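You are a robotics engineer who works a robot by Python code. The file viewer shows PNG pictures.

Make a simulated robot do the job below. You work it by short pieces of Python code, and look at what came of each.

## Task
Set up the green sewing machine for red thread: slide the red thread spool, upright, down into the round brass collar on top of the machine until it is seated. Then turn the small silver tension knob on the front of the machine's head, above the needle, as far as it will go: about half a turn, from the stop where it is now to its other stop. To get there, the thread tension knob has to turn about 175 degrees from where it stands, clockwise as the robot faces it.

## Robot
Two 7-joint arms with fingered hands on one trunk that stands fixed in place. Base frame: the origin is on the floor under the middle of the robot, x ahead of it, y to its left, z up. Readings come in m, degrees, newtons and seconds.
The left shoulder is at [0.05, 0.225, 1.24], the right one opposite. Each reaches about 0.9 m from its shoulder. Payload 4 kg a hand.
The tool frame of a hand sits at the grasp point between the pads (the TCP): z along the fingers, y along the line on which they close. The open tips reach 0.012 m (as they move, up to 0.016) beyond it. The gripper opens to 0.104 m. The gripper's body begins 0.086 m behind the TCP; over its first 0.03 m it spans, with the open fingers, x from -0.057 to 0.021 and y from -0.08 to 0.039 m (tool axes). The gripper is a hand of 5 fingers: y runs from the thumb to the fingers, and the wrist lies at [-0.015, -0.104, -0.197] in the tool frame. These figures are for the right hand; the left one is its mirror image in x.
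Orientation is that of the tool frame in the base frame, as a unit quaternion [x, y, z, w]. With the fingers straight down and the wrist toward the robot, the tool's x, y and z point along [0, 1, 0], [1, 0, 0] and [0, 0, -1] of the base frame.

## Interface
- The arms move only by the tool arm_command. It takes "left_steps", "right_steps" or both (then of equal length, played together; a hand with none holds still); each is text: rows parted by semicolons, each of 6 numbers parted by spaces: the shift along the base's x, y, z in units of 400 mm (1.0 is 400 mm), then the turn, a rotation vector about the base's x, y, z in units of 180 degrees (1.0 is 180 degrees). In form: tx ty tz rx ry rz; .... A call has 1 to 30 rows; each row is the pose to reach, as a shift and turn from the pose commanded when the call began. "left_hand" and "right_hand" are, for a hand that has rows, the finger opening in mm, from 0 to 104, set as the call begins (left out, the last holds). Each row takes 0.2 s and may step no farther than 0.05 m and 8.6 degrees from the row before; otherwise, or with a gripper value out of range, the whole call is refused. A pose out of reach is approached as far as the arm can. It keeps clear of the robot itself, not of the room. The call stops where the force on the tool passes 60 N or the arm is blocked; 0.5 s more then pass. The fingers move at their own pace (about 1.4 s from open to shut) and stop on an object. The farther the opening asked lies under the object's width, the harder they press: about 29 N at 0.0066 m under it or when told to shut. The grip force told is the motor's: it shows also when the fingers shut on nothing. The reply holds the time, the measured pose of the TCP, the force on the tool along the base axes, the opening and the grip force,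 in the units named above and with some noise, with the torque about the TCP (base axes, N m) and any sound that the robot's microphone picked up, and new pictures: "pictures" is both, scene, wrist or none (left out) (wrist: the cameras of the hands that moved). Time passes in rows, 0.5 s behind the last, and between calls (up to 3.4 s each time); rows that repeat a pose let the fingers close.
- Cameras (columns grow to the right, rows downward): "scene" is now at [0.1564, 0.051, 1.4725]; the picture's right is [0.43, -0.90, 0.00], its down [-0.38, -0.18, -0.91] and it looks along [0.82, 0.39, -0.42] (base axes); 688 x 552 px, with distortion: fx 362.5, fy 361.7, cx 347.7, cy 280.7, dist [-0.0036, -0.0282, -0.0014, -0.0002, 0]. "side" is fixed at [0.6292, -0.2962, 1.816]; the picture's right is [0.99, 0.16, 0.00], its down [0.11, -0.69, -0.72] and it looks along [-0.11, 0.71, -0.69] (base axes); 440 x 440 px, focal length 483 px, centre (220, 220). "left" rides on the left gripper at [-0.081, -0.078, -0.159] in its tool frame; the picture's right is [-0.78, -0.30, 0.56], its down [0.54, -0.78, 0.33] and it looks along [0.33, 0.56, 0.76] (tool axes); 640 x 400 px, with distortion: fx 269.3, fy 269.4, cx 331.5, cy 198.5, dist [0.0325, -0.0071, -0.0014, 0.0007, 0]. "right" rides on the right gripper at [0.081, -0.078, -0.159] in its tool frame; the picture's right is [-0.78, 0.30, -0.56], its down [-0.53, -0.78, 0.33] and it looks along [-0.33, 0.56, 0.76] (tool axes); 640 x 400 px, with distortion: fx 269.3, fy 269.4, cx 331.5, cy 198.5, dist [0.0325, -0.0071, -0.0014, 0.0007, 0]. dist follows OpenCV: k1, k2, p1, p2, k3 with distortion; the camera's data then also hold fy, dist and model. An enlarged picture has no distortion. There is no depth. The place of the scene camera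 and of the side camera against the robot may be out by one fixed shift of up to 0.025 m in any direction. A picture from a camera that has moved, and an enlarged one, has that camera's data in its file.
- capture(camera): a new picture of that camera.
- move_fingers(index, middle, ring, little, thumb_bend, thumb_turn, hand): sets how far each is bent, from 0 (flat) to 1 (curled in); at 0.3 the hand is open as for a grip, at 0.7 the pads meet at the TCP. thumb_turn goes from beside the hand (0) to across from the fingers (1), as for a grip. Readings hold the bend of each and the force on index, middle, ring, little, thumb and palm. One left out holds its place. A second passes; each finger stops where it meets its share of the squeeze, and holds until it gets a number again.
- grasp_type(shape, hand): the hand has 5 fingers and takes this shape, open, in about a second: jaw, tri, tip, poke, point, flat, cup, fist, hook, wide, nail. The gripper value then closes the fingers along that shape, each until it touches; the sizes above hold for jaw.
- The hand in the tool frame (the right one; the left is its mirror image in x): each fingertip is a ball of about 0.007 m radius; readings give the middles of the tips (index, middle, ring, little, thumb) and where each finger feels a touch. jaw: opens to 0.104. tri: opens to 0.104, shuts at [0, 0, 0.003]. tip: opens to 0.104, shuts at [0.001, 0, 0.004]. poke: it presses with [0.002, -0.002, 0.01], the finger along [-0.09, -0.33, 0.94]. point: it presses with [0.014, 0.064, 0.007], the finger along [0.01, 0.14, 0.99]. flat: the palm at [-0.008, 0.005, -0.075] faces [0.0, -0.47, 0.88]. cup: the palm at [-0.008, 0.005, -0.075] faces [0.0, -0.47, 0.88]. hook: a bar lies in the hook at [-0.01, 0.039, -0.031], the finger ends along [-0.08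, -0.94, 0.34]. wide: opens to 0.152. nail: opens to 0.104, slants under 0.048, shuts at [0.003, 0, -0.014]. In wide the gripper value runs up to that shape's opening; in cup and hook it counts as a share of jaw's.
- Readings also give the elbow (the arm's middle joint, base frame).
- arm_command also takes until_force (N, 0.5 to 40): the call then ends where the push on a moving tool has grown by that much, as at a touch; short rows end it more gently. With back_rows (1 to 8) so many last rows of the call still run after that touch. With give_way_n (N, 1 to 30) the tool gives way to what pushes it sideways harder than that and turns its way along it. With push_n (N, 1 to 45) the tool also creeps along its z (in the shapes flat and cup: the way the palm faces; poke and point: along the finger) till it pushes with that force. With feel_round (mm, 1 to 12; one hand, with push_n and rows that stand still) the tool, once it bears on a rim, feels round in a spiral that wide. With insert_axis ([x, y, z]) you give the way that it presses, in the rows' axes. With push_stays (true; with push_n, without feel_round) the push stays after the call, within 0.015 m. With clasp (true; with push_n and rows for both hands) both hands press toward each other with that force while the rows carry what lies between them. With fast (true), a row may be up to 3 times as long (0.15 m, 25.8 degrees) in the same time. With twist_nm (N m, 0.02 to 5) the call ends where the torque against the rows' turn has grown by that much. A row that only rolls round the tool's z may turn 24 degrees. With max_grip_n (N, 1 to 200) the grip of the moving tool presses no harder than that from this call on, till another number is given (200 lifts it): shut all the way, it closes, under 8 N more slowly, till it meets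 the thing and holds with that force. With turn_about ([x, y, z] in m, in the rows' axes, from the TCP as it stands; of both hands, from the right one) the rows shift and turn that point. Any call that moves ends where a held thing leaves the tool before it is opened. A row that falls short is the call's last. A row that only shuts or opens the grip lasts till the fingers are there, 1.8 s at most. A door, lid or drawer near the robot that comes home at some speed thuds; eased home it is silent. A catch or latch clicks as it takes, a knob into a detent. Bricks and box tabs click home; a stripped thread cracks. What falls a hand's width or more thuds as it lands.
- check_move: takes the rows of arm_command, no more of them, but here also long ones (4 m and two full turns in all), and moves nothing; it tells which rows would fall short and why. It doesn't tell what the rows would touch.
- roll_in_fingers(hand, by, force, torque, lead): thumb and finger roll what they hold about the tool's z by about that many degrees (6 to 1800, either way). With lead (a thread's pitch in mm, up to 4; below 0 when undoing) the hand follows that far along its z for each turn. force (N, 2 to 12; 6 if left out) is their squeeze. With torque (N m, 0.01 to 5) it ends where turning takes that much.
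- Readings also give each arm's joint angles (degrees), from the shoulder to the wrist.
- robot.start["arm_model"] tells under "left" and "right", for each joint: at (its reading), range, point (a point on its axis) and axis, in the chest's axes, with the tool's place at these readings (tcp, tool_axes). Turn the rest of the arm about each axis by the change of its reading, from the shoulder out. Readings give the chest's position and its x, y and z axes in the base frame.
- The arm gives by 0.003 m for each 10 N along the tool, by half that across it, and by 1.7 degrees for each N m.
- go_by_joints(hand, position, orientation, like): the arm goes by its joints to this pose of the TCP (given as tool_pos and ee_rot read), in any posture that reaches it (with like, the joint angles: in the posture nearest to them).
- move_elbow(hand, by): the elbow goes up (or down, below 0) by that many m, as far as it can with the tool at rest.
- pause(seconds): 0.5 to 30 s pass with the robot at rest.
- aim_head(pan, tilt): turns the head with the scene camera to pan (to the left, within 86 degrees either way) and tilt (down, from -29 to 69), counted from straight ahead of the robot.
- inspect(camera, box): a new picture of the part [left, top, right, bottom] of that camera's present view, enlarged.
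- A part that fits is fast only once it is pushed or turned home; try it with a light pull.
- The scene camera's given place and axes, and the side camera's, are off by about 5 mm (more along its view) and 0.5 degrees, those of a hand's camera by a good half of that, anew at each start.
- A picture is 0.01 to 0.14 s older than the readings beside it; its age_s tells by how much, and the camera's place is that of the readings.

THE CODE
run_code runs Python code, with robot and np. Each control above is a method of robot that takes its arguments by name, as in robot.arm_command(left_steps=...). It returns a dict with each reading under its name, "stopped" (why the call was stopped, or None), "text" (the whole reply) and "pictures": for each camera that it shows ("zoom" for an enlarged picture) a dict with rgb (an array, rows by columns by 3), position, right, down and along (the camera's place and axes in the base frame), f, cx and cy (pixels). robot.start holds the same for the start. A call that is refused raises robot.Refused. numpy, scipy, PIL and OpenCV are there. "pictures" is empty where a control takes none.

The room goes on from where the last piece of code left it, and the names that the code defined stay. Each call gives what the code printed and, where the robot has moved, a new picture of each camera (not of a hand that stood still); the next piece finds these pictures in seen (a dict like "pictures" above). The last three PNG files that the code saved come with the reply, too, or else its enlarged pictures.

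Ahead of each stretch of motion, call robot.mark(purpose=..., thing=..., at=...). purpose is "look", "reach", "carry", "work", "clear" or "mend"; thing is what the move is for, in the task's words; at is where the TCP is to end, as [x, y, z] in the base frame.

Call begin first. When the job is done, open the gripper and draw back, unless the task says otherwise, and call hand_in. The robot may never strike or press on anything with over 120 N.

Request:
begin()

```text
The code runs in /workdir/runs/start0.
t: 0.0
left_tool_pos: [0.3202, 0.4113, 1.3442]
left_ee_rot: [0.517, 0.856, 0.0, 0.0]
left_force: [0.0, 0.2, -0.7]
left_moment: [0.01, -0.02, 0.02]
left_grip_width: 0.1036
left_gripper_force: 0.0
left_shape: jaw
left_bend: [0.3, 0.3, 0.3, 0.3, 0.3, 0.97]
left_finger forces: [0.0, 0.1, 0.0, 0.0, 0.0, 0.0]
left_fingertips: [[-0.0059, 0.0581, 0.0028], [0.0111, 0.0592, 0.0042], [0.028, 0.0599, 0.0002], [0.0432, 0.0562, -0.0191], [-0.0002, -0.0585, 0.0025]]
left_joint angles: [31.8, 113.7, 16.7, 119.3, 104.0, -99.1, 54.9]
left_elbow: [-0.0118, 0.542, 1.3749]
right_tool_pos: [0.3907, 0.0004, 1.432]
right_ee_rot: [0.517, 0.856, 0.0, 0.0]
right_force: [-0.1, -0.1, -0.2]
right_moment: [0.01, 0.02, -0.03]
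right_grip_width: 0.1036
right_gripper_force: 0.0
right_shape: jaw
right_bend: [0.3, 0.3, 0.3, 0.3, 0.3, 0.97]
right_finger forces: [0.1, 0.1, 0.1, 0.0, 0.0, 0.0]
right_fingertips: [[0.0053, 0.0582, 0.0025], [-0.0109, 0.059, 0.0041], [-0.0282, 0.059, -0.0002], [-0.0429, 0.0561, -0.0187], [0.0001, -0.0595, 0.0018]]
right_joint angles: [139.7, 25.5, -80.7, 94.1, -68.9, 89.3, -130.2]
right_elbow: [0.2562, -0.3579, 1.4877]
chest position: [0.0003, 0.0002, 1.2396]
chest axes: [[1.0, 0.0, 0.0], [0.0, 1.0, 0.0], [0.0, 0.0, 1.0]]
head pan, tilt: [25.6, 25.0]
at 0 s; pictures: scene, right, left, side
```

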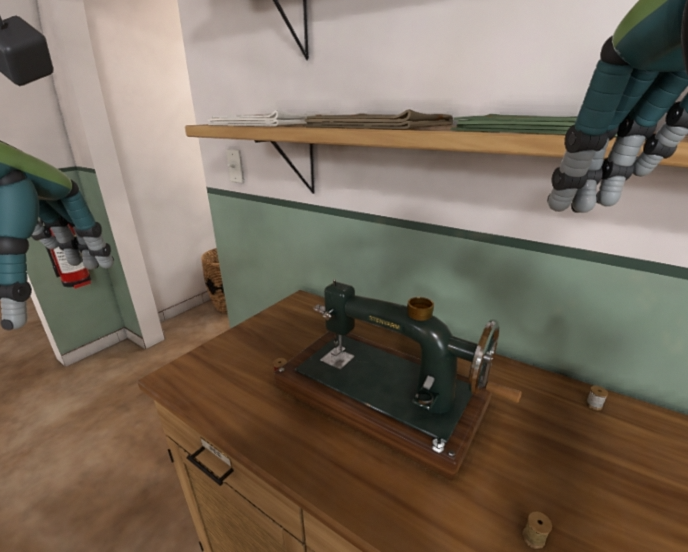

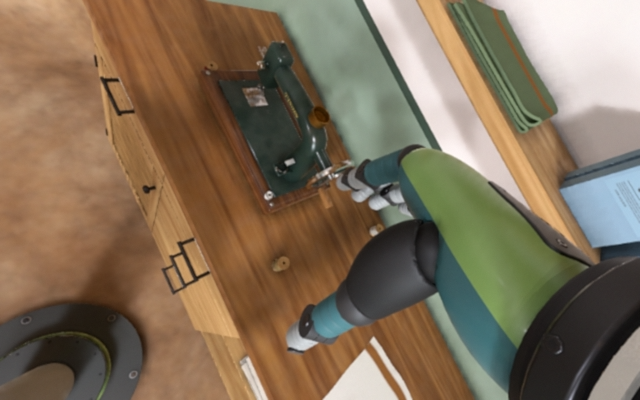

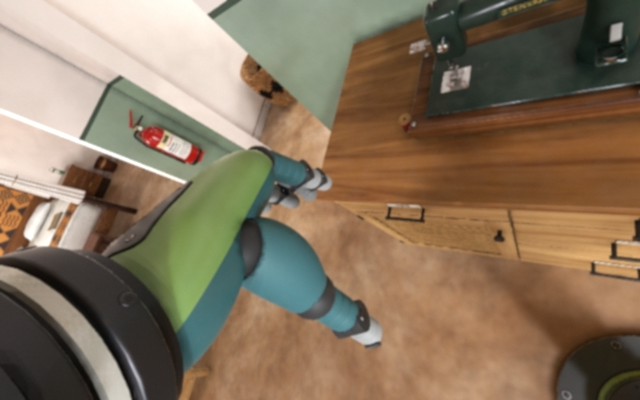

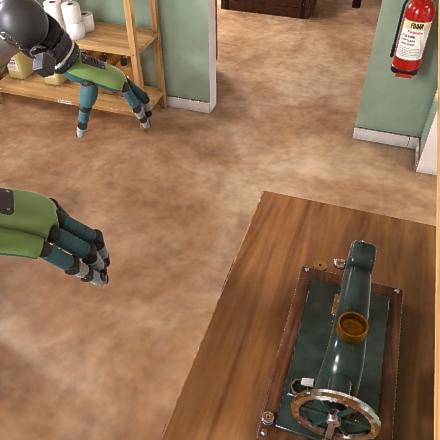

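```python
import json
from PIL import Image
S=robot.start
print(S.keys())
for k,p in S['pictures'].items():
    print(k,{a:(b if a!='rgb' else b.shape) for a,b in p.items()})
print(S['arm_model'])
def save(p,name):
    Image.fromarray(np.asarray(p['rgb']).astype(np.uint8)).save(name)
z1=robot.inspect(camera='scene',box=[255,270,375,390])
z2=robot.inspect(camera='scene',box=[370,270,490,390])
z3=robot.inspect(camera='left',box=[380,20,500,140])
for i,z in enumerate([z1,z2,z3]):
    p=z['pictures']['zoom']; save(p,f'z{i}.png'); print({a:(b if a!='rgb' else b.shape) for a,b in p.items()})
```

```text
dict_keys(['stopped', 'text', 't', 'left_tool_pos', 'left_ee_rot', 'left_force', 'left_moment', 'left_grip_width', 'left_gripper_force', 'left_shape', 'left_bend', 'left_finger forces', 'left_fingertips', 'left_joint angles', 'left_elbow', 'right_tool_pos', 'right_ee_rot', 'right_force', 'right_moment', 'right_grip_width', 'right_gripper_force', 'right_shape', 'right_bend', 'right_finger forces', 'right_fingertips', 'right_joint angles', 'right_elbow', 'chest position', 'chest axes', 'head pan, tilt', 'pictures', 'arm_model'])
scene {'position': array([0.1564, 0.051 , 1.4725]), 'right': array([ 0.4325, -0.9016,  0.    ]), 'down': array([-0.3812, -0.1829, -0.9062]), 'along': array([ 0.8171,  0.392 , -0.4228]), 'f': 362.5, 'cx': 347.7, 'cy': 280.7, 'fy': 361.7, 'dist': array([-0.0036, -0.0282, -0.0014, -0.0002,  0.    ]), 'model': 'radial', 'age_s': 0.019, 'rgb': (552, 688, 3)}
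right {'position': array([0.2837, 0.0352, 1.5905]), 'right': array([ 0.6209, -0.5516,  0.557 ]), 'down': array([-0.4419, -0.8332, -0.3325]), 'along': array([ 0.6476, -0.0397, -0.761 ]), 'f': 269.3, 'cx': 331.5, 'cy': 198.5, 'fy': 269.4, 'dist': array([ 0.0325, -0.0071, -0.0014,  0.0007,  0.    ]), 'model': 'radial', 'age_s': 0.015, 'rgb': (400, 640, 3)}
left {'position': array([0.2886, 0.3048, 1.5025]), 'right': array([ 0.0978, -0.8238, -0.5584]), 'down': array([-0.9367,  0.1133, -0.3312]), 'along': array([ 0.3362,  0.5555, -0.7606]), 'f': 269.3, 'cx': 331.5, 'cy': 198.5, 'fy': 269.4, 'dist': array([ 0.0325, -0.0071, -0.0014,  0.0007,  0.    ]), 'model': 'radial', 'age_s': 0.043, 'rgb': (400, 640, 3)}
side {'position': array([ 0.6292, -0.2962,  1.816 ]), 'right': array([0.9877, 0.1566, 0.    ]), 'down': array([ 0.1086, -0.6851, -0.7203]), 'along': array([-0.1128,  0.7114, -0.6937]), 'f': 483.1, 'cx': 220.0, 'cy': 220.0, 'age_s': 0.085, 'rgb': (440, 440, 3)}
{'left': {'at': [31.79, 113.73, 16.73, 119.3, 103.99, -99.07, 54.91], 'range': [[-66.0, 170.0], [-23.0, 147.0], [-147.0, 147.0], [2.0, 144.0], [-164.0, 164.0], [-115.0, 115.0], [-172.0, 172.0]], 'point': [[0.05, 0.155, 0.0], [0.05, 0.225, 0.0], [0.0277, 0.3211, 0.0359], [-0.0107, 0.5431, 0.1343], [0.0653, 0.4999, 0.1968], [0.2208, 0.3767, 0.3018], [0.2501, 0.3921, 0.2579]], 'axis': [[0.0, -1.0, 0.0], [0.85, 0.0, 0.5268], [0.212, -0.9154, -0.3421], [0.7065, 0.3854, -0.5935], [-0.6926, 0.5491, -0.4678], [-0.3121, -0.8128, -0.4919], [-0.5331, -0.2788, 0.7988]], 'slides': [False, False, False, False, False, False, False], 'tcp': [0.3202, 0.4118, 0.1045], 'tool_axes': [[-0.4641, 0.8858, -0.0006], [0.8858, 0.4641, -0.0003], [0.0, -0.0007, -1.0]]}, 'right': {'at': [139.74, 25.52, -80.71, 94.1, -68.94, 89.29, -130.16], 'range':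 [[-66.0, 170.0], [-23.0, 147.0], [-147.0, 147.0], [2.0, 144.0], [-164.0, 164.0], [-115.0, 115.0], [-172.0, 172.0]], 'point': [[0.05, -0.155, 0.0], [0.05, -0.225, 0.0], [0.1113, -0.2702, 0.0723], [0.2572, -0.358, 0.2496], [0.2806, -0.2683, 0.3039], [0.3052, -0.062, 0.3889], [0.3345, -0.0467, 0.3449]], 'axis': [[0.0, -1.0, 0.0], [0.7631, 0.0, -0.6463], [0.5832, -0.4309, 0.6886], [-0.798, -0.1457, 0.5847], [0.1096, 0.9191, 0.3786], [-0.8398, 0.2893, -0.4594], [0.5331, 0.279, -0.7988]], 'slides': [False, False, False, False, False, False, False], 'tcp': [0.3907, -0.0003, 0.1916], 'tool_axes': [[-0.4629, 0.8864, 0.0007], [0.8864, 0.4629, -0.0002], [-0.0005, 0.0005, -1.0]]}}
{'position': array([0.1564, 0.051 , 1.4725]), 'right': array([ 0.4325, -0.9016,  0.    ]), 'down': array([-0.3812, -0.1829, -0.9062]), 'along': array([ 0.8171,  0.392 , -0.4228]), 'f': 1647.1, 'cx': 492.9, 'cy': 48.7, 'age_s': 0.019, 'rgb': (548, 688, 3)}
{'position': array([0.1564, 0.051 , 1.4725]), 'right': array([ 0.4325, -0.9016,  0.    ]), 'down': array([-0.3812, -0.1829, -0.9062]), 'along': array([ 0.8171,  0.392 , -0.4228]), 'f': 1643.4, 'cx': -30.6, 'cy': 48.6, 'age_s': 0.019, 'rgb': (548, 688, 3)}
{'position': array([0.2886, 0.3048, 1.5025]), 'right': array([ 0.0978, -0.8238, -0.5584]), 'down': array([-0.9367,  0.1133, -0.3312]), 'along': array([ 0.3362,  0.5555, -0.7606]), 'f': 905.6, 'cx': -39.6, 'cy': 590.2, 'age_s': 0.043, 'rgb': (397, 640, 3)}
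at 0 s; pictures: z0.png, z1.png, z2.png
```

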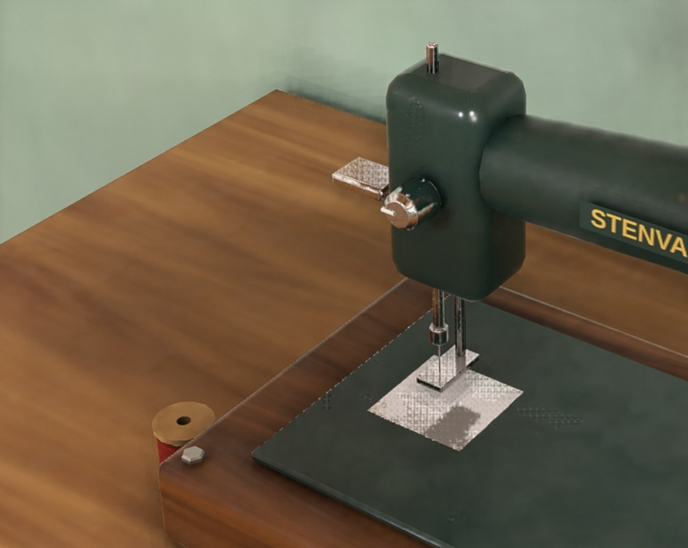

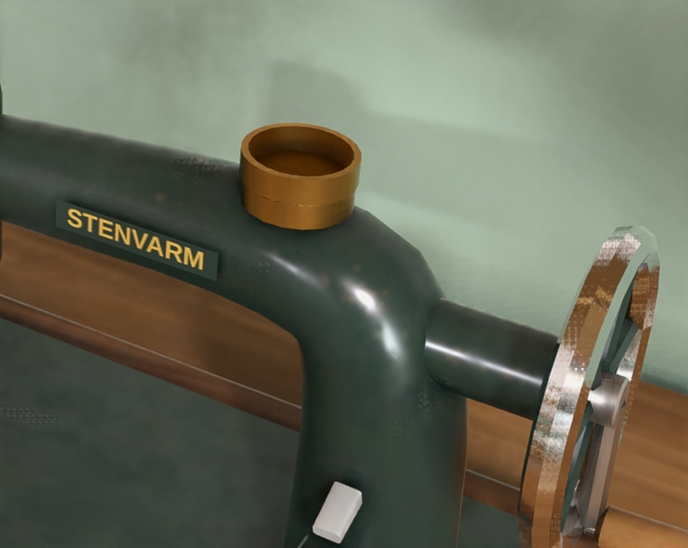

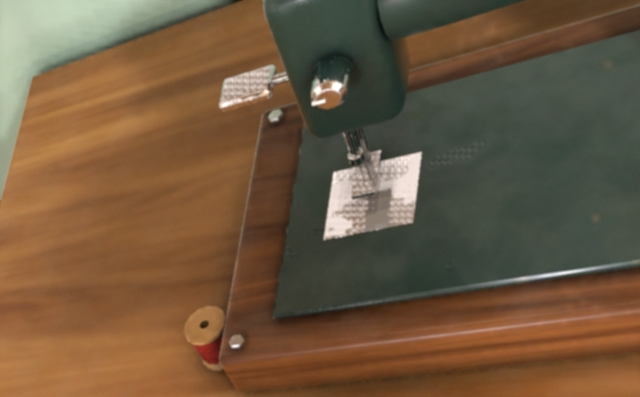

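```python
Z={}
def zoom(cam,box,name):
    p=robot.inspect(camera=cam,box=box)['pictures']['zoom']; Z[name]=p; save(p,name+'.png')
    print(name,{a:(b if a!='rgb' else b.shape) for a,b in p.items() if a in('f','cx','cy','rgb')})
    return p
Z['s_head']=z1['pictures']['zoom'];Z['s_collar']=z2['pictures']['zoom'];Z['l_head']=z3['pictures']['zoom']
zoom('side',[295,225,385,315],'d_head')
zoom('right',[190,30,310,105],'r_head')
zoom('scene',[490,370,660,552],'s_other')
```

```text
d_head {'f': 2361.8, 'cx': -366.7, 'cy': -24.4, 'rgb': (440, 440, 3)}
r_head {'f': 1446.2, 'cx': 752.8, 'cy': 892.1, 'rgb': (397, 640, 3)}
s_other {'f': 971.3, 'cx': -299.4, 'cy': -241.1, 'rgb': (548, 688, 3)}
at 0 s; pictures: d_head.png, r_head.png, s_other.png
```

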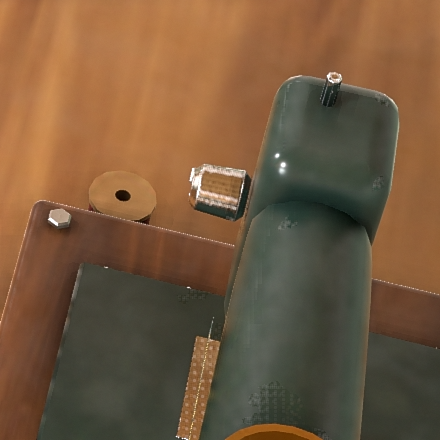

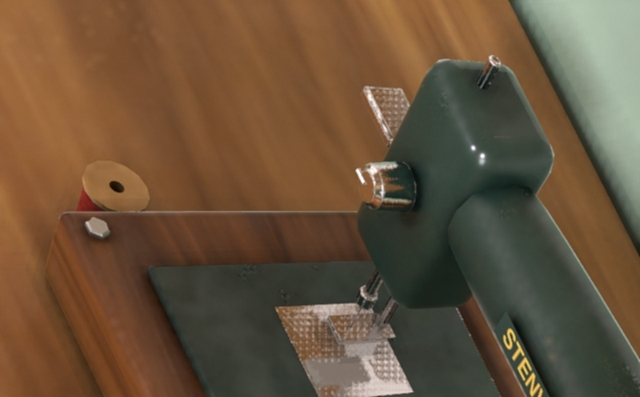

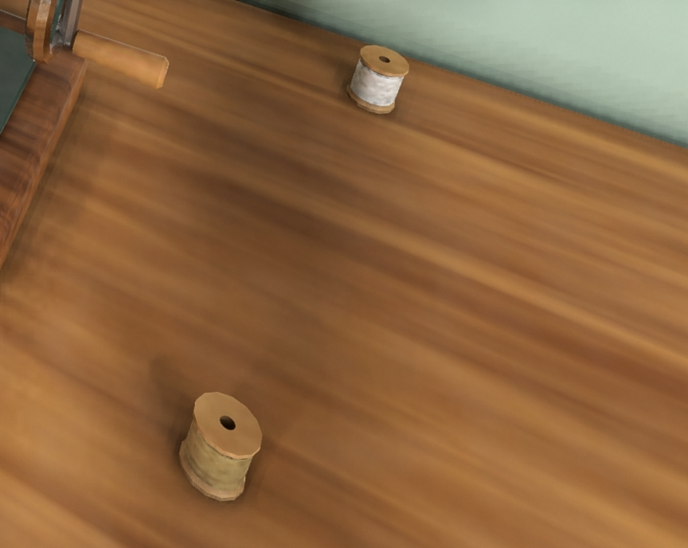

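```python
zoom('side',[315,290,390,365],'d_collar')
zoom('right',[265,85,371,151],'r_collar')
zoom('left',[360,85,466,151],'l_spool')
```

```text
d_collar {'f': 2834.1, 'cx': -557.3, 'cy': -410.7, 'rgb': (440, 440, 3)}
r_collar {'f': 1629.4, 'cx': 401.4, 'cy': 682.3, 'rgb': (397, 640, 3)}
l_spool {'f': 1628.1, 'cx': -168.2, 'cy': 680.5, 'rgb': (397, 640, 3)}
at 0 s; pictures: d_collar.png, r_collar.png, l_spool.png
```

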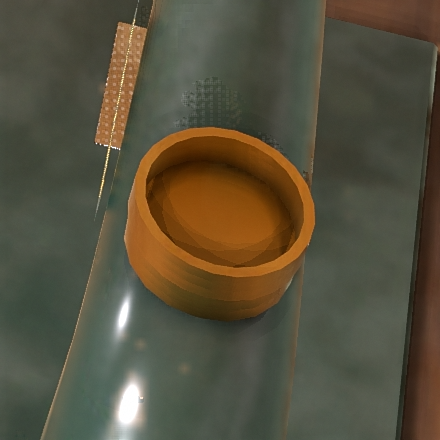

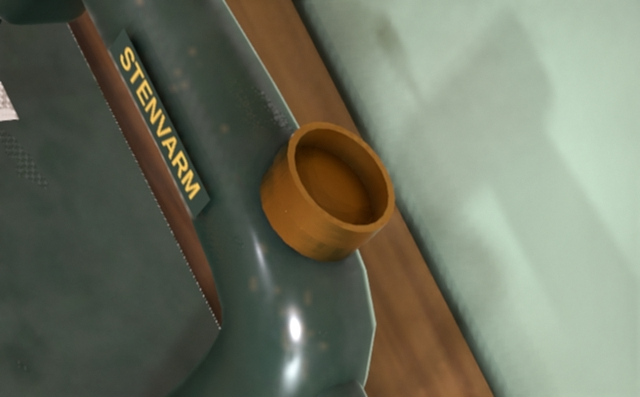

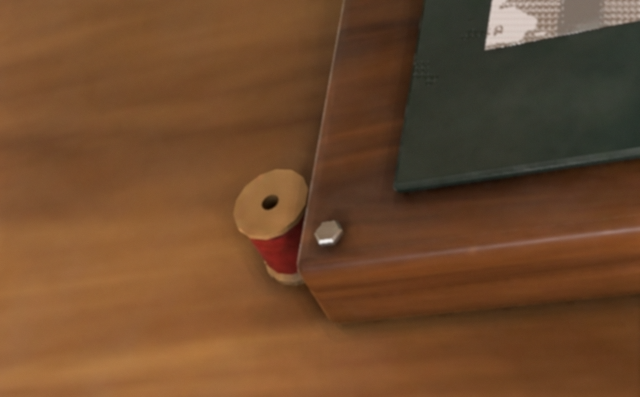

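```python
import cv2
from scipy.optimize import least_squares
from scipy.spatial.transform import Rotation as R
def ray(p,u,v):
    if 'dist' in p and p.get('dist') is not None:
        K=np.array([[p['f'],0,p['cx']],[0,p.get('fy',p['f']),p['cy']],[0,0,1]])
        x,y=cv2.undistortPoints(np.array([[[u,v]]],float),K,np.array(p['dist'],float))[0,0]
    else:
        x=(u-p['cx'])/p['f']; y=(v-p['cy'])/p['f']
    d=np.array(p['along'])+x*np.array(p['right'])+y*np.array(p['down'])
    return np.array(p['position'],float),d/np.linalg.norm(d)
def proj(p,X):
    X=np.atleast_2d(X)-np.array(p['position'])
    c=np.stack([X@p['right'],X@p['down'],X@p['along']],1)
    if 'dist' in p and p.get('dist') is not None:
        K=np.array([[p['f'],0,p['cx']],[0,p.get('fy',p['f']),p['cy']],[0,0,1]])
        return cv2.projectPoints(c,np.zeros(3),np.zeros(3),K,np.array(p['dist'],float))[0][:,0]
    return np.stack([p['cx']+p['f']*c[:,0]/c[:,2],p['cy']+p['f']*c[:,1]/c[:,2]],1)
def tri(obs):
    A=np.zeros((3,3));b=np.zeros(3);rs=[]
    for p,u,v in obs:
        o,d=ray(Z[p] if isinstance(p,str) else p,u,v);M=np.eye(3)-np.outer(d,d);A+=M;b+=M@o;rs.append((o,M))
    X=np.linalg.solve(A,b)
    return X,[round(1000*np.linalg.norm(M@(X-o)),1) for o,M in rs]
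def onz(p,u,v,z):
    o,d=ray(Z[p] if isinstance(p,str) else p,u,v);return o+d*(z-o[2])/d[2]
P={'spool':[('s_head',184,421),('d_head',122.5,195),('r_head',116.5,186),('l_spool',270,202.5)],
'bolt':[('s_head',193,454),('d_head',59.5,216.5),('r_head',97,226.5),('l_spool',328,232)],
'pin':[('s_head',432.5,45),('d_head',334.5,77),('r_head',495,60)],
'collar':[('s_collar',301,150),('d_collar',224,201.5),('r_collar',341.5,177)],
'knob':[('s_head',398,211),('l_head',327,95),('r_head',370,186)],
'platecorner':[('s_head',251,455),('d_head',80,264),('r_head',148,267),('l_spool',394,189)],
}
np.set_printoptions(precision=4,suppress=True)
for k,o in P.items():
    print(k,*tri(o))
    hand=[x for x in o if x[0][0] in 'lr']
    fx=[x for x in o if x[0][0] in 'sd']
    if len(hand)>1: print('   hand',*tri(hand))
    if len(fx)>1: print('   fixed',*tri(fx))
```

```text
spool [0.755  0.5256 0.903 ] [np.float64(6.3), np.float64(5.1), np.float64(8.3), np.float64(2.6)]
   hand [0.7555 0.5244 0.9111] [np.float64(2.8), np.float64(2.8)]
   fixed [0.7525 0.5273 0.8963] [np.float64(0.7), np.float64(0.7)]
bolt [0.7224 0.4959 0.9142] [np.float64(6.2), np.float64(4.7), np.float64(7.8), np.float64(2.8)]
   hand [0.7224 0.4943 0.9231] [np.float64(2.5), np.float64(2.5)]
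   fixed [0.7199 0.4975 0.9076] [np.float64(0.5), np.float64(0.5)]
pin [0.806  0.3926 1.1371] [np.float64(5.0), np.float64(5.1), np.float64(9.1)]
   fixed [0.8042 0.3937 1.1317] [np.float64(1.4), np.float64(1.4)]
collar [0.7779 0.1902 1.14  ] [np.float64(4.7), np.float64(3.9), np.float64(8.0)]
   fixed [0.7759 0.1904 1.1355] [np.float64(0.5), np.float64(0.5)]
knob [0.7747 0.396  1.0599] [np.float64(6.1), np.float64(3.6), np.float64(4.8)]
   hand [0.7683 0.3915 1.0702] [np.float64(2.2), np.float64(2.2)]
platecorner [0.7337 0.4668 0.9156] [np.float64(6.3), np.float64(5.7), np.float64(8.4), np.float64(3.0)]
   hand [0.7354 0.4666 0.9226] [np.float64(2.6), np.float64(2.6)]
   fixed [0.7306 0.4676 0.9092] [np.float64(0.9), np.float64(0.9)]
at 0 s; pictures: none, as the robot has not moved
```

```python
from PIL import ImageDraw
def tips(r,h):
    Rm=R.from_quat(r[h+'_ee_rot']).as_matrix()
    return np.array(r[h+'_tool_pos'])+np.array(r[h+'_fingertips'])@Rm.T
def overlay(p,pts,name,col=(255,0,0),rad=None):
    im=Image.fromarray(np.asarray(p['rgb']).astype(np.uint8)).copy();d=ImageDraw.Draw(im)
    pts=np.atleast_2d(pts)
    for X,(u,v) in zip(pts,proj(p,pts)):
        r=1.0 if rad is None else rad*p['f']/((X-p['position'])@p['along'])
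        d.ellipse([u-r,v-r,u+r,v+r],outline=col)
    im.save(name)
for cam,box,n,h in [('scene',[540,130,655,222],'s_rt','right'),('side',[65,65,160,160],'d_lt','left'),('side',[50,220,130,300],'d_rt','right')]:
    p=zoom(cam,box,n); overlay(p,tips(S,h),n+'.png',rad=0.007); print(proj(p,tips(S,h)))
```

```text
s_rt {'f': 2026.5, 'cx': -1079.5, 'cy': 871.2, 'rgb': (548, 688, 3)}
[[  87.2366  322.5836]
 [ 212.0241  334.0796]
 [ 362.7759  296.6017]
 [ 553.0518  134.951 ]
 [1147.8696  623.3299]]
d_lt {'f': 2237.5, 'cx': 717.9, 'cy': 717.9, 'rgb': (440, 440, 3)}
[[367.0587 244.5889]
 [361.0062 225.2434]
 [352.685  194.9237]
 [330.1328 134.9805]
 [ 63.1996 289.3801]]
d_rt {'f': 2657.0, 'cx': 935.0, 'cy': 0.0, 'rgb': (440, 440, 3)}
[[ 245.7244  166.8502]
 [ 263.4712  230.1463]
 [ 273.1634  281.0311]
 [ 251.4172  278.0444]
 [-391.2416  334.8141]]
at 0 s; pictures: s_rt.png, d_lt.png, d_rt.png
```

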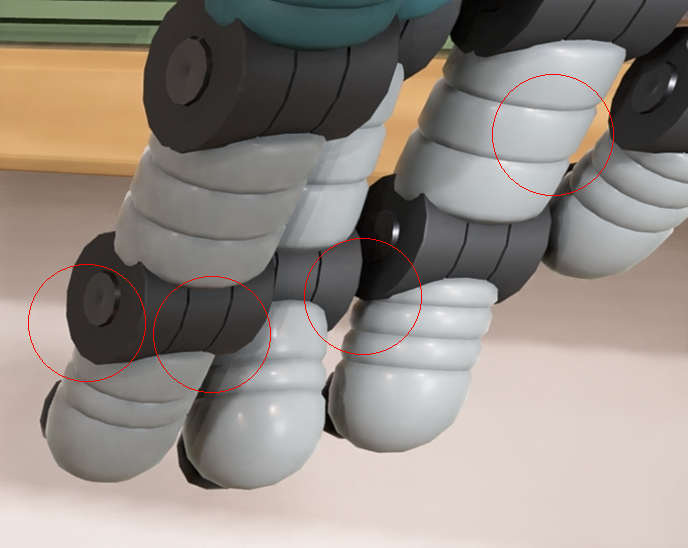

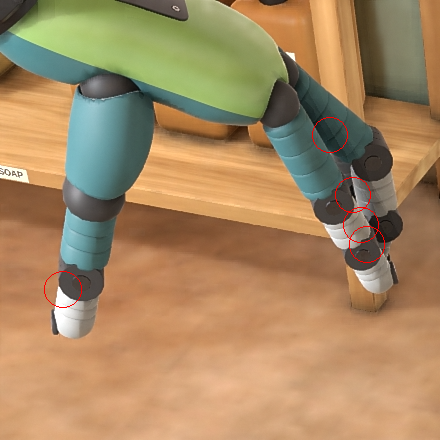

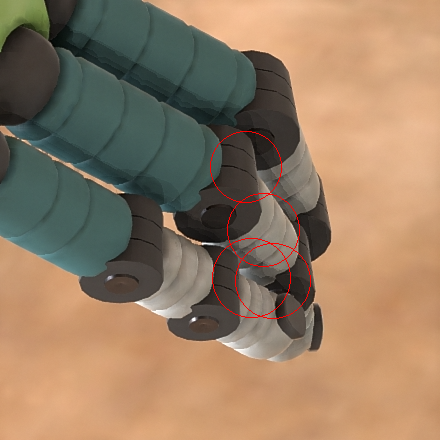

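```python
for cam,box,n,h in [('left',[250,140,430,360],'l_t','left'),('right',[270,140,430,360],'r_t','right')]:
    p=zoom(cam,box,n); overlay(p,tips(S,h),n+'.png',rad=0.007); print(proj(p,tips(S,h)))
p=zoom('scene',[0,200,130,340],'s_lt'); overlay(p,tips(S,'left'),'s_lt.png',rad=0.007); print(proj(p,tips(S,'left')))
```

```text
l_t {'f': 489.0, 'cx': 304.7, 'cy': 105.9, 'rgb': (397, 640, 3)}
[[288.528   78.567 ]
 [262.0187  97.9936]
 [229.976  113.1925]
 [178.6616 123.8053]
 [374.2009 354.3447]]
r_t {'f': 489.0, 'cx': 286.7, 'cy': 105.9, 'rgb': (397, 640, 3)}
[[306.1064  77.6854]
 [330.7914  96.6134]
 [363.5034 112.9967]
 [413.0734 121.9599]
 [221.8923 354.9705]]
s_lt {'f': 1369.5, 'cx': 1436.1, 'cy': 313.7, 'rgb': (548, 688, 3)}
[[542.039  191.5963]
 [483.7382 195.7267]
 [419.1819 182.1379]
 [330.6041 119.9087]
 [193.766  387.2874]]
at 0 s; pictures: l_t.png, r_t.png, s_lt.png
```

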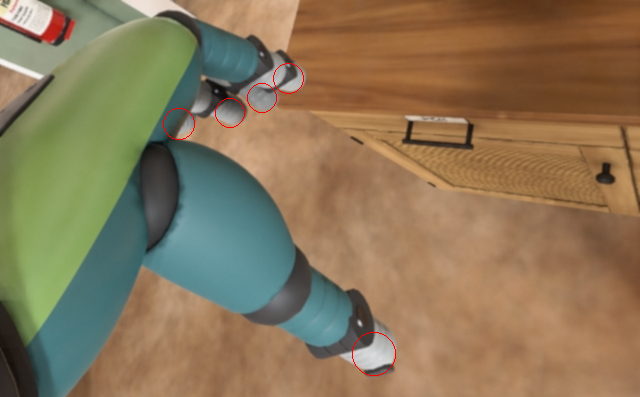

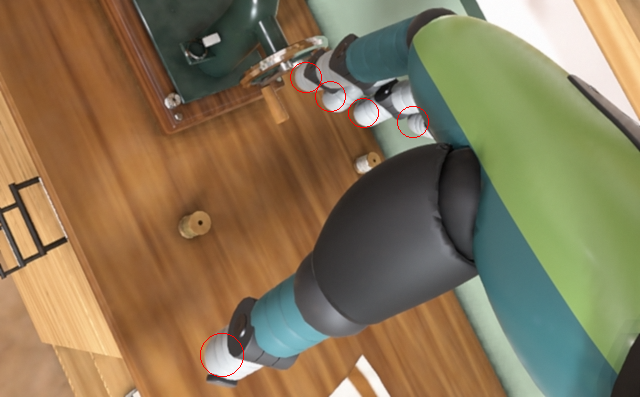

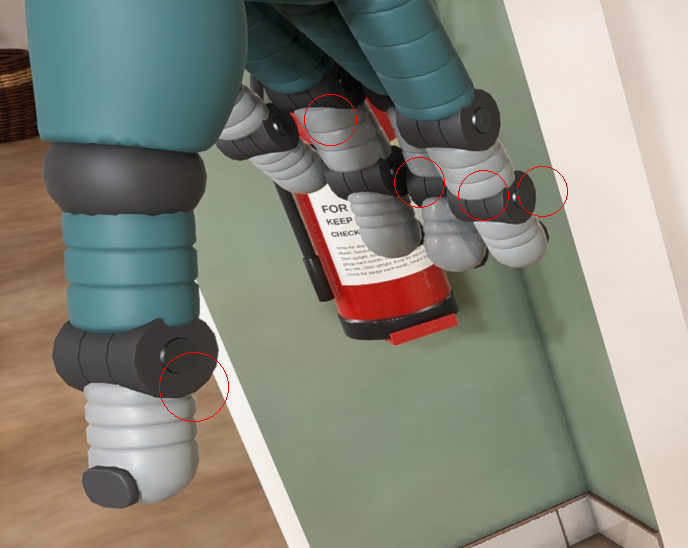

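```python
camof=lambda n:{'s':'scene','d':'side','l':'left','r':'right'}[n[0]]
CAMS=['scene','side','left','right']
tl=tips(S,'left');tr=tips(S,'right')
known=[('s_rt',113,420,tr[0],5),('s_rt',256,425,tr[1],5),('s_rt',397,390,tr[2],5),('s_rt',608,220,tr[3],8),
('d_lt',75,318,tl[4],2.5),('d_lt',376,274,tl[0],2.5),('d_rt',277,325,tr[2],8),
('s_lt',152,465,tl[4],5),('s_lt',519,240,tl[0],3),('s_lt',456,244,tl[1],3),('s_lt',391,230,tl[2],3),('s_lt',301,168,tl[3],4),
('l_t',375,352,tl[4],2.5),('l_t',262,97.5,tl[1],2),('l_t',230,112.5,tl[2],2),('l_t',289,78,tl[0],2),
('r_t',222,355,tr[4],2.5),('r_t',364,114,tr[2],2),('r_t',331,97,tr[1],2.5)]
P['knob']=[('s_head',398,211),('l_head',327,95),('r_head',370,186)]
P['tablecorner']=[('s_head',276,90),('l_head',34,76)]
P['plateL']=[('s_head',368,411),('l_head',324,239),('r_head',276,307)]
def corr(p,cam,x):
    i=CAMS.index(cam); dp=x[3+6*i:6+6*i].copy(); rv=x[6+6*i:9+6*i]
    B=np.stack([p['right'],p['down'],p['along']],1)
    q=dict(p); q['position']=np.array(p['position'])+B@dp+(x[:3] if i<2 else 0)
    B2=B@R.from_rotvec(rv).as_matrix(); q['right'],q['down'],q['along']=B2.T
    return q
names=list(P)
def res(x):
    r=list(x[:3]/0.015)
    for i in range(4):
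        s=1 if i<2 else .6
        r+=list(x[3+6*i:6+6*i]/(np.array([.003,.003,.005])*s))+list(x[6+6*i:9+6*i]/np.radians(.35*s))
    for n,u,v,X,sg in known:
        r+=list((proj(corr(Z[n],camof(n),x),X)[0]-[u,v])/sg)
    for j,k in enumerate(names):
        X=x[27+3*j:30+3*j]
        for n,u,v in P[k]:
            r+=list((proj(corr(Z[n],camof(n),x),X)[0]-[u,v])/(3 if k=='knob' else 1.2))
    return np.array(r)
x0=np.concatenate([np.zeros(27)]+[tri(P[k])[0] for k in names])
sol=least_squares(res,x0,x_scale=0.003); cx_=sol.x
print(sol.cost,len(sol.fun)); print(cx_[:3]); print(cx_[3:27].reshape(4,6))
cov=np.linalg.inv(sol.jac.T@sol.jac)
for j,k in enumerate(names): print(k,cx_[27+3*j:30+3*j],np.sqrt(np.diag(cov))[27+3*j:30+3*j])
print(np.round(sol.fun,1))
C={n:corr(p,camof(n),cx_) for n,p in Z.items()}
```

```text
12.599841396718912 117
[0.0068 0.0029 0.0112]
[[ 0.     -0.001   0.006  -0.0033  0.0017  0.0035]
 [-0.002   0.0001 -0.002   0.0011 -0.0069 -0.0039]
 [-0.0004  0.0007 -0.0013  0.0027  0.0015 -0.0014]
 [ 0.0001 -0.0003 -0.     -0.0006 -0.0031 -0.0042]]
spool [0.7476 0.5192 0.9198] [0.0026 0.0026 0.0037]
bolt [0.7156 0.4899 0.9309] [0.0024 0.0023 0.0035]
pin [0.8014 0.3907 1.1481] [0.0024 0.0017 0.0022]
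collar [0.7754 0.1916 1.1494] [0.0023 0.001  0.0021]
knob [0.7591 0.388  1.0783] [0.0042 0.0025 0.0039]
platecorner [0.7271 0.4618 0.9316] [0.0024 0.0022 0.0035]
tablecorner [1.1698 0.729  0.8842] [0.0127 0.0082 0.009 ]
plateL [0.7828 0.4239 0.9332] [0.0033 0.0023 0.0041]
[ 0.5  0.2  0.7  0.  -0.3  1.2 -0.5  0.3  0.6 -0.7  0.  -0.4  0.2 -1.1
 -0.6 -0.2  0.4 -0.4  0.7  0.4 -0.4  0.  -0.2 -0.  -0.2 -0.8 -1.1  1.
 -0.6 -1.9  0.5  1.1 -0.3 -0.9  0.6 -0.1  0.1 -0.4 -0.  -0.2 -0.1 -0.1
 -0.5 -0.4 -0.1  0.7  0.   0.3  0.2 -0.3  0.2 -0.5  0.   0.2  0.2  0.2
  0.2 -0.1  0.3  0.1  0.1  0.4 -0.1  0.5  0.1 -0.3  0.  -0.3  0.3  0.3
  0.1 -0.3 -0.3 -0.3  0.2 -0.5  0.4  0.6 -0.2 -0.3 -0.1 -0.2 -0.8  0.1
  0.4 -0.4  0.3  0.5  0.2  0.  -0.1 -0.3 -0.3  0.3  0.4  0.  -0.1 -0.2
 -0.4 -0.   0.2  0.8 -1.  -0.3  0.2  0.7  0.3  0.1 -0.1  0.   0.2  0.2
  0.2 -0.2 -0.5 -0.3  0. ]
at 0 s; pictures: none, as the robot has not moved
```

```python
Xs={k:cx_[27+3*j:30+3*j] for j,k in enumerate(names)}
def oz(n,u,v,z): return onz(C[n],u,v,z)
def T(obs): return tri([(C[n],u,v) for n,u,v in obs])
sp=Xs['spool'];co=Xs['collar']
print('spool r',[round(np.linalg.norm(oz(n,u,v,sp[2])-sp),4) for n,u,v in [('s_head',152,424),('s_head',215,417),('d_head',89,192),('d_head',157,199),('l_spool',234,215),('l_spool',285,169),('r_head',82,178),('r_head',149,194)]])
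print('collar ro',[round(np.linalg.norm(oz(n,u,v,co[2])-co),4) for n,u,v in [('s_collar',241,146),('s_collar',361,155),('d_collar',134,190),('d_collar',315,213),('d_collar',212,127),('d_collar',236,276)]])
print('collar ri',[round(np.linalg.norm(oz(n,u,v,co[2])-co),4) for n,u,v in [('s_collar',249,146),('s_collar',354,155),('d_collar',146,190),('d_collar',303,213),('d_collar',212,137),('d_collar',236,267)]])
zb=Xs['bolt'][2]-0.003
for n,u,v in [('r_head',62,212),('r_head',355,211),('d_head',37,200),('d_head',235,246),('d_head',439,293),('l_spool',300,265),('l_spool',344,0),('l_spool',639,228),('s_head',160,466),('s_head',408,279)]:
    print('base top',n,oz(n,u,v,zb))
print('lever',T([('s_head',332,176),('l_head',220,108),('r_head',364,90)]),T([('s_head',359,157),('l_head',223,80)]))
print('knob face',T([('s_head',398,211),('l_head',327,95),('r_head',370,186),('d_head',196,187)]))
print('knob root',T([('s_head',424,196),('l_head',337,70),('r_head',405,186),('d_head',241,196)]))
print('base bottom corner', T([('l_spool',329,321),('s_head',166,540)]))
def circ(c,r,ax=(0,0,1),n=48):
    ax=np.array(ax,float);ax/=np.linalg.norm(ax);a=np.cross(ax,[0.3,0.5,0.1]);a/=np.linalg.norm(a);b=np.cross(ax,a)
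    t=np.linspace(0,2*np.pi,n,endpoint=False);return np.array(c)+r*(np.outer(np.cos(t),a)+np.outer(np.sin(t),b))
overlay(C['l_spool'],np.vstack([circ(sp,.0175),circ(sp-[0,0,.042],.0175)]),'a.png',col=(0,255,255))
overlay(C['d_collar'],np.vstack([circ(co,.0197),circ(co-[0,0,.014],.0197)]),'b.png',col=(0,255,255))
overlay(C['s_collar'],np.vstack([circ(co,.0197),circ(co-[0,0,.014],.0197)]),'c.png',col=(0,255,255))
```

```text
spool r [np.float64(0.0168), np.float64(0.0169), np.float64(0.0166), np.float64(0.0174), np.float64(0.0164), np.float64(0.0168), np.float64(0.0176), np.float64(0.0169)]
collar ro [np.float64(0.0252), np.float64(0.0243), np.float64(0.025), np.float64(0.0251), np.float64(0.0253), np.float64(0.0243)]
collar ri [np.float64(0.0219), np.float64(0.0215), np.float64(0.0217), np.float64(0.0218), np.float64(0.0218), np.float64(0.0214)]
base top r_head [0.704  0.5031 0.9279]
base top r_head [0.877  0.4762 0.9279]
base top d_head [0.7046 0.5019 0.9279]
base top d_head [0.8019 0.4878 0.9279]
base top d_head [0.8984 0.4741 0.9279]
base top l_spool [0.705  0.5028 0.9279]
base top l_spool [0.8377 0.4831 0.9279]
base top l_spool [0.6826 0.3737 0.9279]
base top s_head [0.7037 0.5021 0.9279]
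base top s_head [0.9118 0.4689 0.9279]
lever (array([0.821 , 0.4626, 1.0471]), [np.float64(1.0), np.float64(1.0), np.float64(0.8)]) (array([0.8439, 0.46  , 1.0481]), [np.float64(0.8), np.float64(0.8)])
knob face (array([0.7586, 0.3877, 1.0785]), [np.float64(0.9), np.float64(0.4), np.float64(0.5), np.float64(0.8)])
knob root (array([0.776 , 0.383 , 1.0794]), [np.float64(0.4), np.float64(1.9), np.float64(0.9), np.float64(0.8)])
base bottom corner (array([0.7117, 0.5094, 0.8706]), [np.float64(0.9), np.float64(0.9)])
at 0 s; pictures: a.png, b.png, c.png
```

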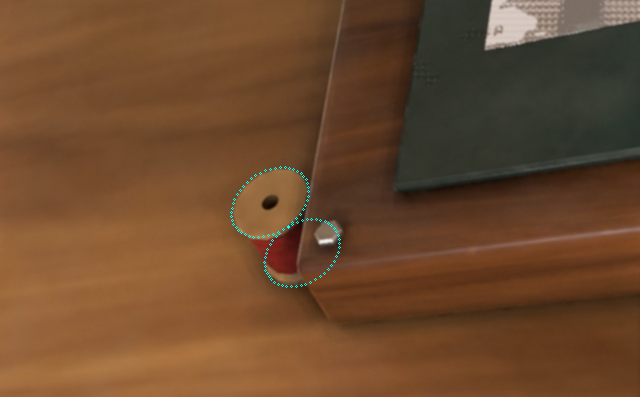

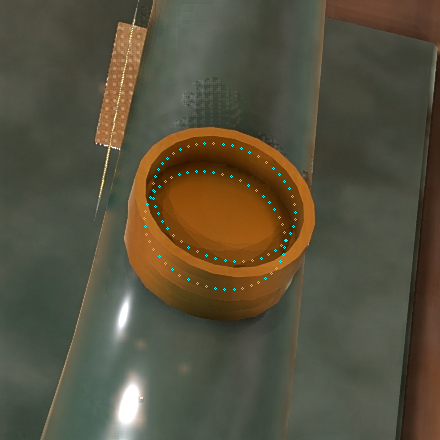

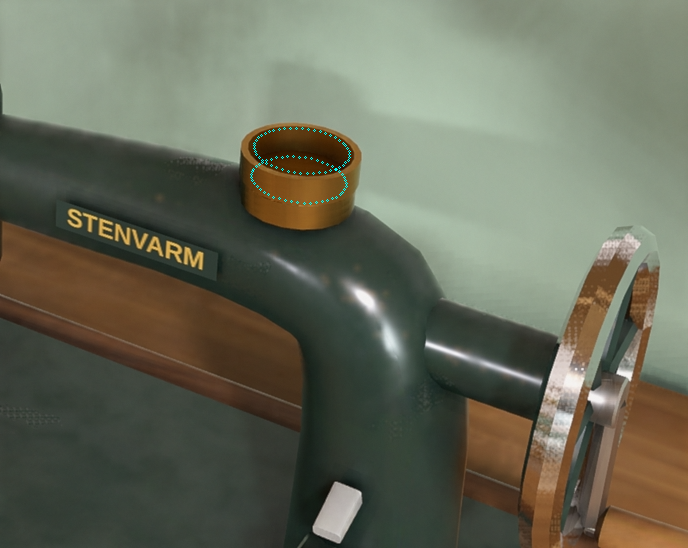

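```python
for n,k in [('s_full','scene'),('r_full','right'),('l_full','left'),('d_full','side')]:
    Z[n]=S['pictures'][k]; C[n]=corr(Z[n],k,cx_)
# shelf front edge: intersect the planes seen by two cameras
def plane(n,a,b):
    o,d1=ray(C[n],*a);_,d2=ray(C[n],*b);nn=np.cross(d1,d2);return o,nn/np.linalg.norm(nn)
o2,n2=plane('r_full',(417,0),(540,210))
for uv in [(187,137),(400,147),(550,155)]:
    o,d=ray(C['s_full'],*uv);print('shelf',o+d*((o2-o)@n2)/(d@n2))
print('table',oz('s_full',139,383,.878),oz('s_full',365,551,.878),oz('d_full',264,191,.878),oz('d_full',162,439,.878))
def ori(yaw,lean,roll=0):
    R0=R.from_matrix(np.array([[0,1,0],[1,0,0],[0,0,-1]]).T)
    return R.from_euler('z',yaw,degrees=True)*R.from_euler('y',-lean,degrees=True)*R0*R.from_euler('z',roll,degrees=True)
print(ori(0,10).as_matrix())
def rowtxt(p0,R0,poses):
    return '; '.join(' '.join(f'{v:.5f}' for v in np.r_[(np.array(p)-p0)/.4,(Rr*R0.inv()).as_rotvec()/np.pi]) for p,Rr in poses)
p0=np.array(S['left_tool_pos']);R0=R.from_quat(S['left_ee_rot'])
for yaw,lean in [(-8,0),(0,0),(0,5),(0,10),(-4,10),(-8,10),(-4,14)]:
    Rg=ori(yaw,lean)
    r=robot.check_move(left_steps=rowtxt(p0,R0,[([.73,.52,1.0],Rg),([.7476,.5192,.911],Rg),([.745,.52,1.0],Rg),([.70,.45,1.2],Rg),([.775,.19,1.22],ori(-10,lean)),([.775,.19,1.17],ori(-10,lean))]))
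    print(yaw,lean,r['text'])
```

```text
shelf [0.8757 0.8404 1.4236]
shelf [0.8432 0.2721 1.4214]
shelf [0.8295 0.0264 1.4204]
table [0.5734 0.8189 0.878 ] [0.4646 0.1698 0.878 ] [0.5807 0.8269 0.878 ] [0.4597 0.0604 0.878 ]
[[ 0.      0.9848  0.1736]
 [ 1.      0.      0.    ]
 [ 0.      0.1736 -0.9848]]
-8 0 left hand would fall short: row 1, 2, 3, 4, 5, 6 (row 1: joint 1, 5 at its end (1 is at the shoulder); short by 0.033 m and 2.0 degrees; another posture of the arm reaches the last pose)
left fingertips at the last pose, as now bent (base frame): [[0.831, 0.174, 1.167], [0.835, 0.191, 1.166], [0.839, 0.208, 1.17], [0.839, 0.223, 1.189], [0.717, 0.201, 1.168]]
0 0 left hand would fall short: row 1, 2, 3, 4, 5, 6 (row 1: joint 1, 5 at its end (1 is at the shoulder); short by 0.024 m and 1.0 degrees; another posture of the arm reaches the last pose)
left fingertips at the last pose, as now bent (base frame): [[0.831, 0.174, 1.167], [0.835, 0.191, 1.166], [0.839, 0.208, 1.17], [0.839, 0.223, 1.189], [0.717, 0.201, 1.168]]
0 5 left hand would fall short: row 1, 2, 3, 5, 6 (row 1: joint 1 at its end (1 is at the shoulder); short by 0.018 m and 1.0 degrees; another posture of the arm reaches the last pose)
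left fingertips at the last pose, as now bent (base frame): [[0.831, 0.174, 1.172], [0.835, 0.191, 1.171], [0.839, 0.208, 1.176], [0.837, 0.223, 1.194], [0.717, 0.201, 1.163]]
0 10 left hand would fall short: row 1, 2, 3, 5, 6 (row 1: joint 1, 5 at its end (1 is at the shoulder); short by 0.012 m and 1.0 degrees; another posture of the arm reaches the last pose)
left fingertips at the last pose, as now bent (base frame): [[0.831, 0.174, 1.177], [0.835, 0.191, 1.177], [0.838, 0.208, 1.181], [0.835, 0.224, 1.199], [0.718, 0.201, 1.158]]
-4 10 left hand would fall short: row 1, 2, 3, 5, 6 (row 1: joint 1, 5 at its end (1 is at the shoulder); short by 0.018 m and 1.0 degrees; another posture of the arm reaches the last pose)
left fingertips at the last pose, as now bent (base frame): [[0.831, 0.174, 1.177], [0.835, 0.191, 1.177], [0.838, 0.208, 1.181], [0.835, 0.224, 1.199], [0.718, 0.201, 1.158]]
-8 10 left hand would fall short: row 1, 2, 3, 4, 5, 6 (row 1: joint 1, 5 at its end (1 is at the shoulder); short by 0.025 m and 2.0 degrees; another posture of the arm reaches the last pose)
left fingertips at the last pose, as now bent (base frame): [[0.831, 0.174, 1.177], [0.835, 0.191, 1.177], [0.838, 0.208, 1.181], [0.835, 0.224, 1.199], [0.718, 0.201, 1.158]]
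-4 14 left hand would fall short: row 1, 2, 3, 5, 6 (row 1: joint 1, 5 at its end (1 is at the shoulder); short by 0.018 m and 1.0 degrees; another posture of the arm reaches the last pose)
left fingertips at the last pose, as now bent (base frame): [[0.83, 0.175, 1.181], [0.834, 0.191, 1.181], [0.837, 0.208, 1.185], [0.832, 0.224, 1.203], [0.719, 0.2, 1.154]]
at 0 s; pictures: scene, side
```

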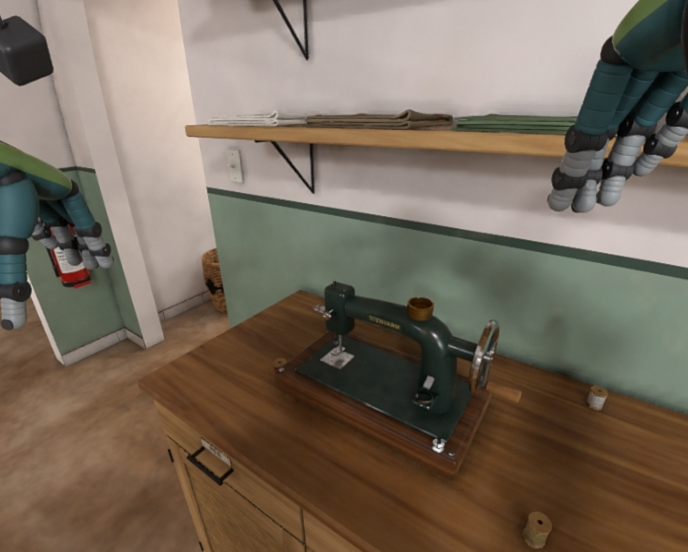

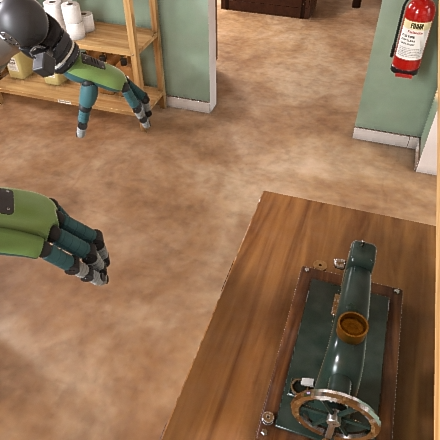

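```python
AM=S['arm_model']; CH=np.array(S['chest position'])
def fk(q,h='left',full=False):
    m=AM[h]; Rm=np.eye(3); t=np.zeros(3); pts=[];axs=[]
    for i in range(7):
        a=np.array(m['axis'][i]);a=a/np.linalg.norm(a);p=np.array(m['point'][i])
        pts.append(Rm@p+t+CH);axs.append(Rm@a)
        Ri=R.from_rotvec(a*np.radians(q[i]-m['at'][i])).as_matrix()
        t=t+Rm@(p-Ri@p);Rm=Rm@Ri
    tcp=Rm@np.array(m['tcp'])+t+CH; Rt=R.from_matrix(Rm@np.array(m['tool_axes']).T)
    return (tcp,Rt,np.array(pts),np.array(axs)) if full else (tcp,Rt)
RG=np.array(AM['left']['range'])
def ik(p,Rt,q0,h='left',w=0.0,n=80):
    q=np.array(q0,float)
    for it in range(n):
        t,Rc,pts,axs=fk(q,h,True)
        e=np.r_[np.array(p)-t,0.3*(Rt*Rc.inv()).as_rotvec()]
        if np.linalg.norm(e)<1e-4: break
        J=np.vstack([np.cross(axs,t-pts).T,0.3*axs.T])
        dq=J.T@np.linalg.solve(J@J.T+2e-4*np.eye(6),e)
        dq=np.degrees(dq);m=np.abs(dq).max()
        if m>15:dq*=15/m
        q=np.clip(q+dq,RG[:,0]+1,RG[:,1]-1)
    return q,np.linalg.norm(e)
qL=np.array(S['left_joint angles'])
print(fk(qL)[0],fk(qL)[1].as_quat())
rng=np.random.default_rng(0)
def allik(p,Rt,N=40):
    out=[]
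    for i in range(N):
        q,e=ik(p,Rt,rng.uniform(RG[:,0],RG[:,1]))
        if e<5e-4: out.append(q)
    out.sort(key=lambda q:(np.sign(q[5]),q[2]))
    for q in out: print(np.round(q),'elbow',np.round(fk(q,full=True)[2][3],2),'margin',np.round(np.minimum(q-RG[:,0],RG[:,1]-q).min()))
    return out
print('spool');a=allik([.7476,.5192,.911],ori(0,10))
print('collar');b=allik([.775,.19,1.17],ori(-10,10))
```

```text
[0.3204 0.4121 1.3439] [ 0.5177  0.8556 -0.0007 -0.0001]
spool
[  90.   41. -138.   37.  163.  -20.  -40.] elbow [0.32 0.45 1.22] margin 1.0
[  90.   41. -138.   37.  163.  -20.  -40.] elbow [0.32 0.45 1.22] margin 1.0
[  81.   45. -107.   37.  123.  -25.  -23.] elbow [0.31 0.46 1.19] margin 35.0
[ 64.  44. -56.  37.  80. -38. -18.] elbow [0.29 0.45 1.13] margin 35.0
[ 55.  35. -18.  37.  52. -48. -24.] elbow [0.3  0.42 1.09] margin 35.0
[ 54.  31.  -4.  37.  42. -51. -28.] elbow [0.31 0.4  1.08] margin 35.0
[ 69.  11.  73.  37. -22. -56. -60.] elbow [0.37 0.31 1.12] margin 34.0
[ 91.  18. 143.  37. -83. -37. -80.] elbow [0.38 0.35 1.23] margin 4.0
[ 92.  19. 146.  37. -86. -36. -80.] elbow [0.38 0.35 1.23] margin 1.0
[  92.   39. -146.   37.   -3.   20.  133.] elbow [0.33 0.44 1.23] margin 1.0
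[  79.   46. -101.   37.  -63.   26.  159.] elbow [0.3  0.46 1.18] margin 13.0
[  60.   42.  -44.   37. -109.   41.  161.] elbow [0.29 0.45 1.12] margin 11.0
[  55.   33.  -10.   37. -134.   50.  153.] elbow [0.3  0.41 1.08] margin 19.0
[  57.   21.   26.   37. -163.   57.  140.] elbow [0.33 0.36 1.08] margin 1.0
[  57.   21.   26.   37. -163.   57.  140.] elbow [0.33 0.36 1.08] margin 1.0
[  57.   21.   26.   37. -163.   57.  140.] elbow [0.33 0.36 1.08] margin 1.0
[ 67.  12.  67.  37. 163.  57. 122.] elbow [0.37 0.31 1.11] margin 1.0
collar
[ 119.   25. -130.   63.  106.  -37.   27.] elbow [0.34 0.36 1.39] margin 17.0
[ 118.   26. -126.   63.  103.  -38.   27.] elbow [0.34 0.36 1.38] margin 21.0
[ 117.   26. -124.   63.  101.  -39.   28.] elbow [0.34 0.36 1.37] margin 23.0
[ 116.   27. -123.   63.  100.  -40.   28.] elbow [0.34 0.37 1.37] margin 24.0
[ 106.   30. -101.   63.   83.  -51.   28.] elbow [0.35 0.38 1.32] margin 46.0
[ 73.  15. -26.  63.  31. -81.   8.] elbow [0.38 0.31 1.16] margin 34.0
[ 72.  12. -20.  63.  26. -82.   4.] elbow [0.38 0.29 1.15] margin 33.0
[ 71.   7. -12.  63.  19. -84.  -0.] elbow [0.38 0.27 1.14] margin 30.0
[ 70.  -1.   2.  63.   5. -86.  -9.] elbow [0.39 0.22 1.14] margin 22.0
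[ 70.  -3.   6.  63.   2. -86. -11.] elbow [0.39 0.21 1.14] margin 20.0
[ 71.  -6.  12.  63.  -3. -86. -15.] elbow [0.39 0.19 1.14] margin 17.0
[ 125.  -18.  146.   63. -104.  -38.  -52.] elbow [0.34 0.13 1.42] margin 1.0
[ 120.   24. -132.   63.  -71.   35. -154.] elbow [0.34 0.35 1.39] margin 15.0
[ 118.   25. -128.   63.  -75.   37. -153.] elbow [0.34 0.36 1.38] margin 19.0
[ 113.   28. -117.   63.  -85.   43. -151.] elbow [0.35 0.37 1.36] margin 21.0
[  88.   28.  -65.   63. -120.   66. -158.] elbow [0.37 0.38 1.24] margin 14.0
[  86.   27.  -61.   63. -123.   68. -159.] elbow [0.37 0.37 1.23] margin 13.0
[ 77. -20.  38.  63. 154.  82. 150.] elbow [0.38 0.12 1.18] margin 3.0
at 0 s; pictures: none, as the robot has not moved
```

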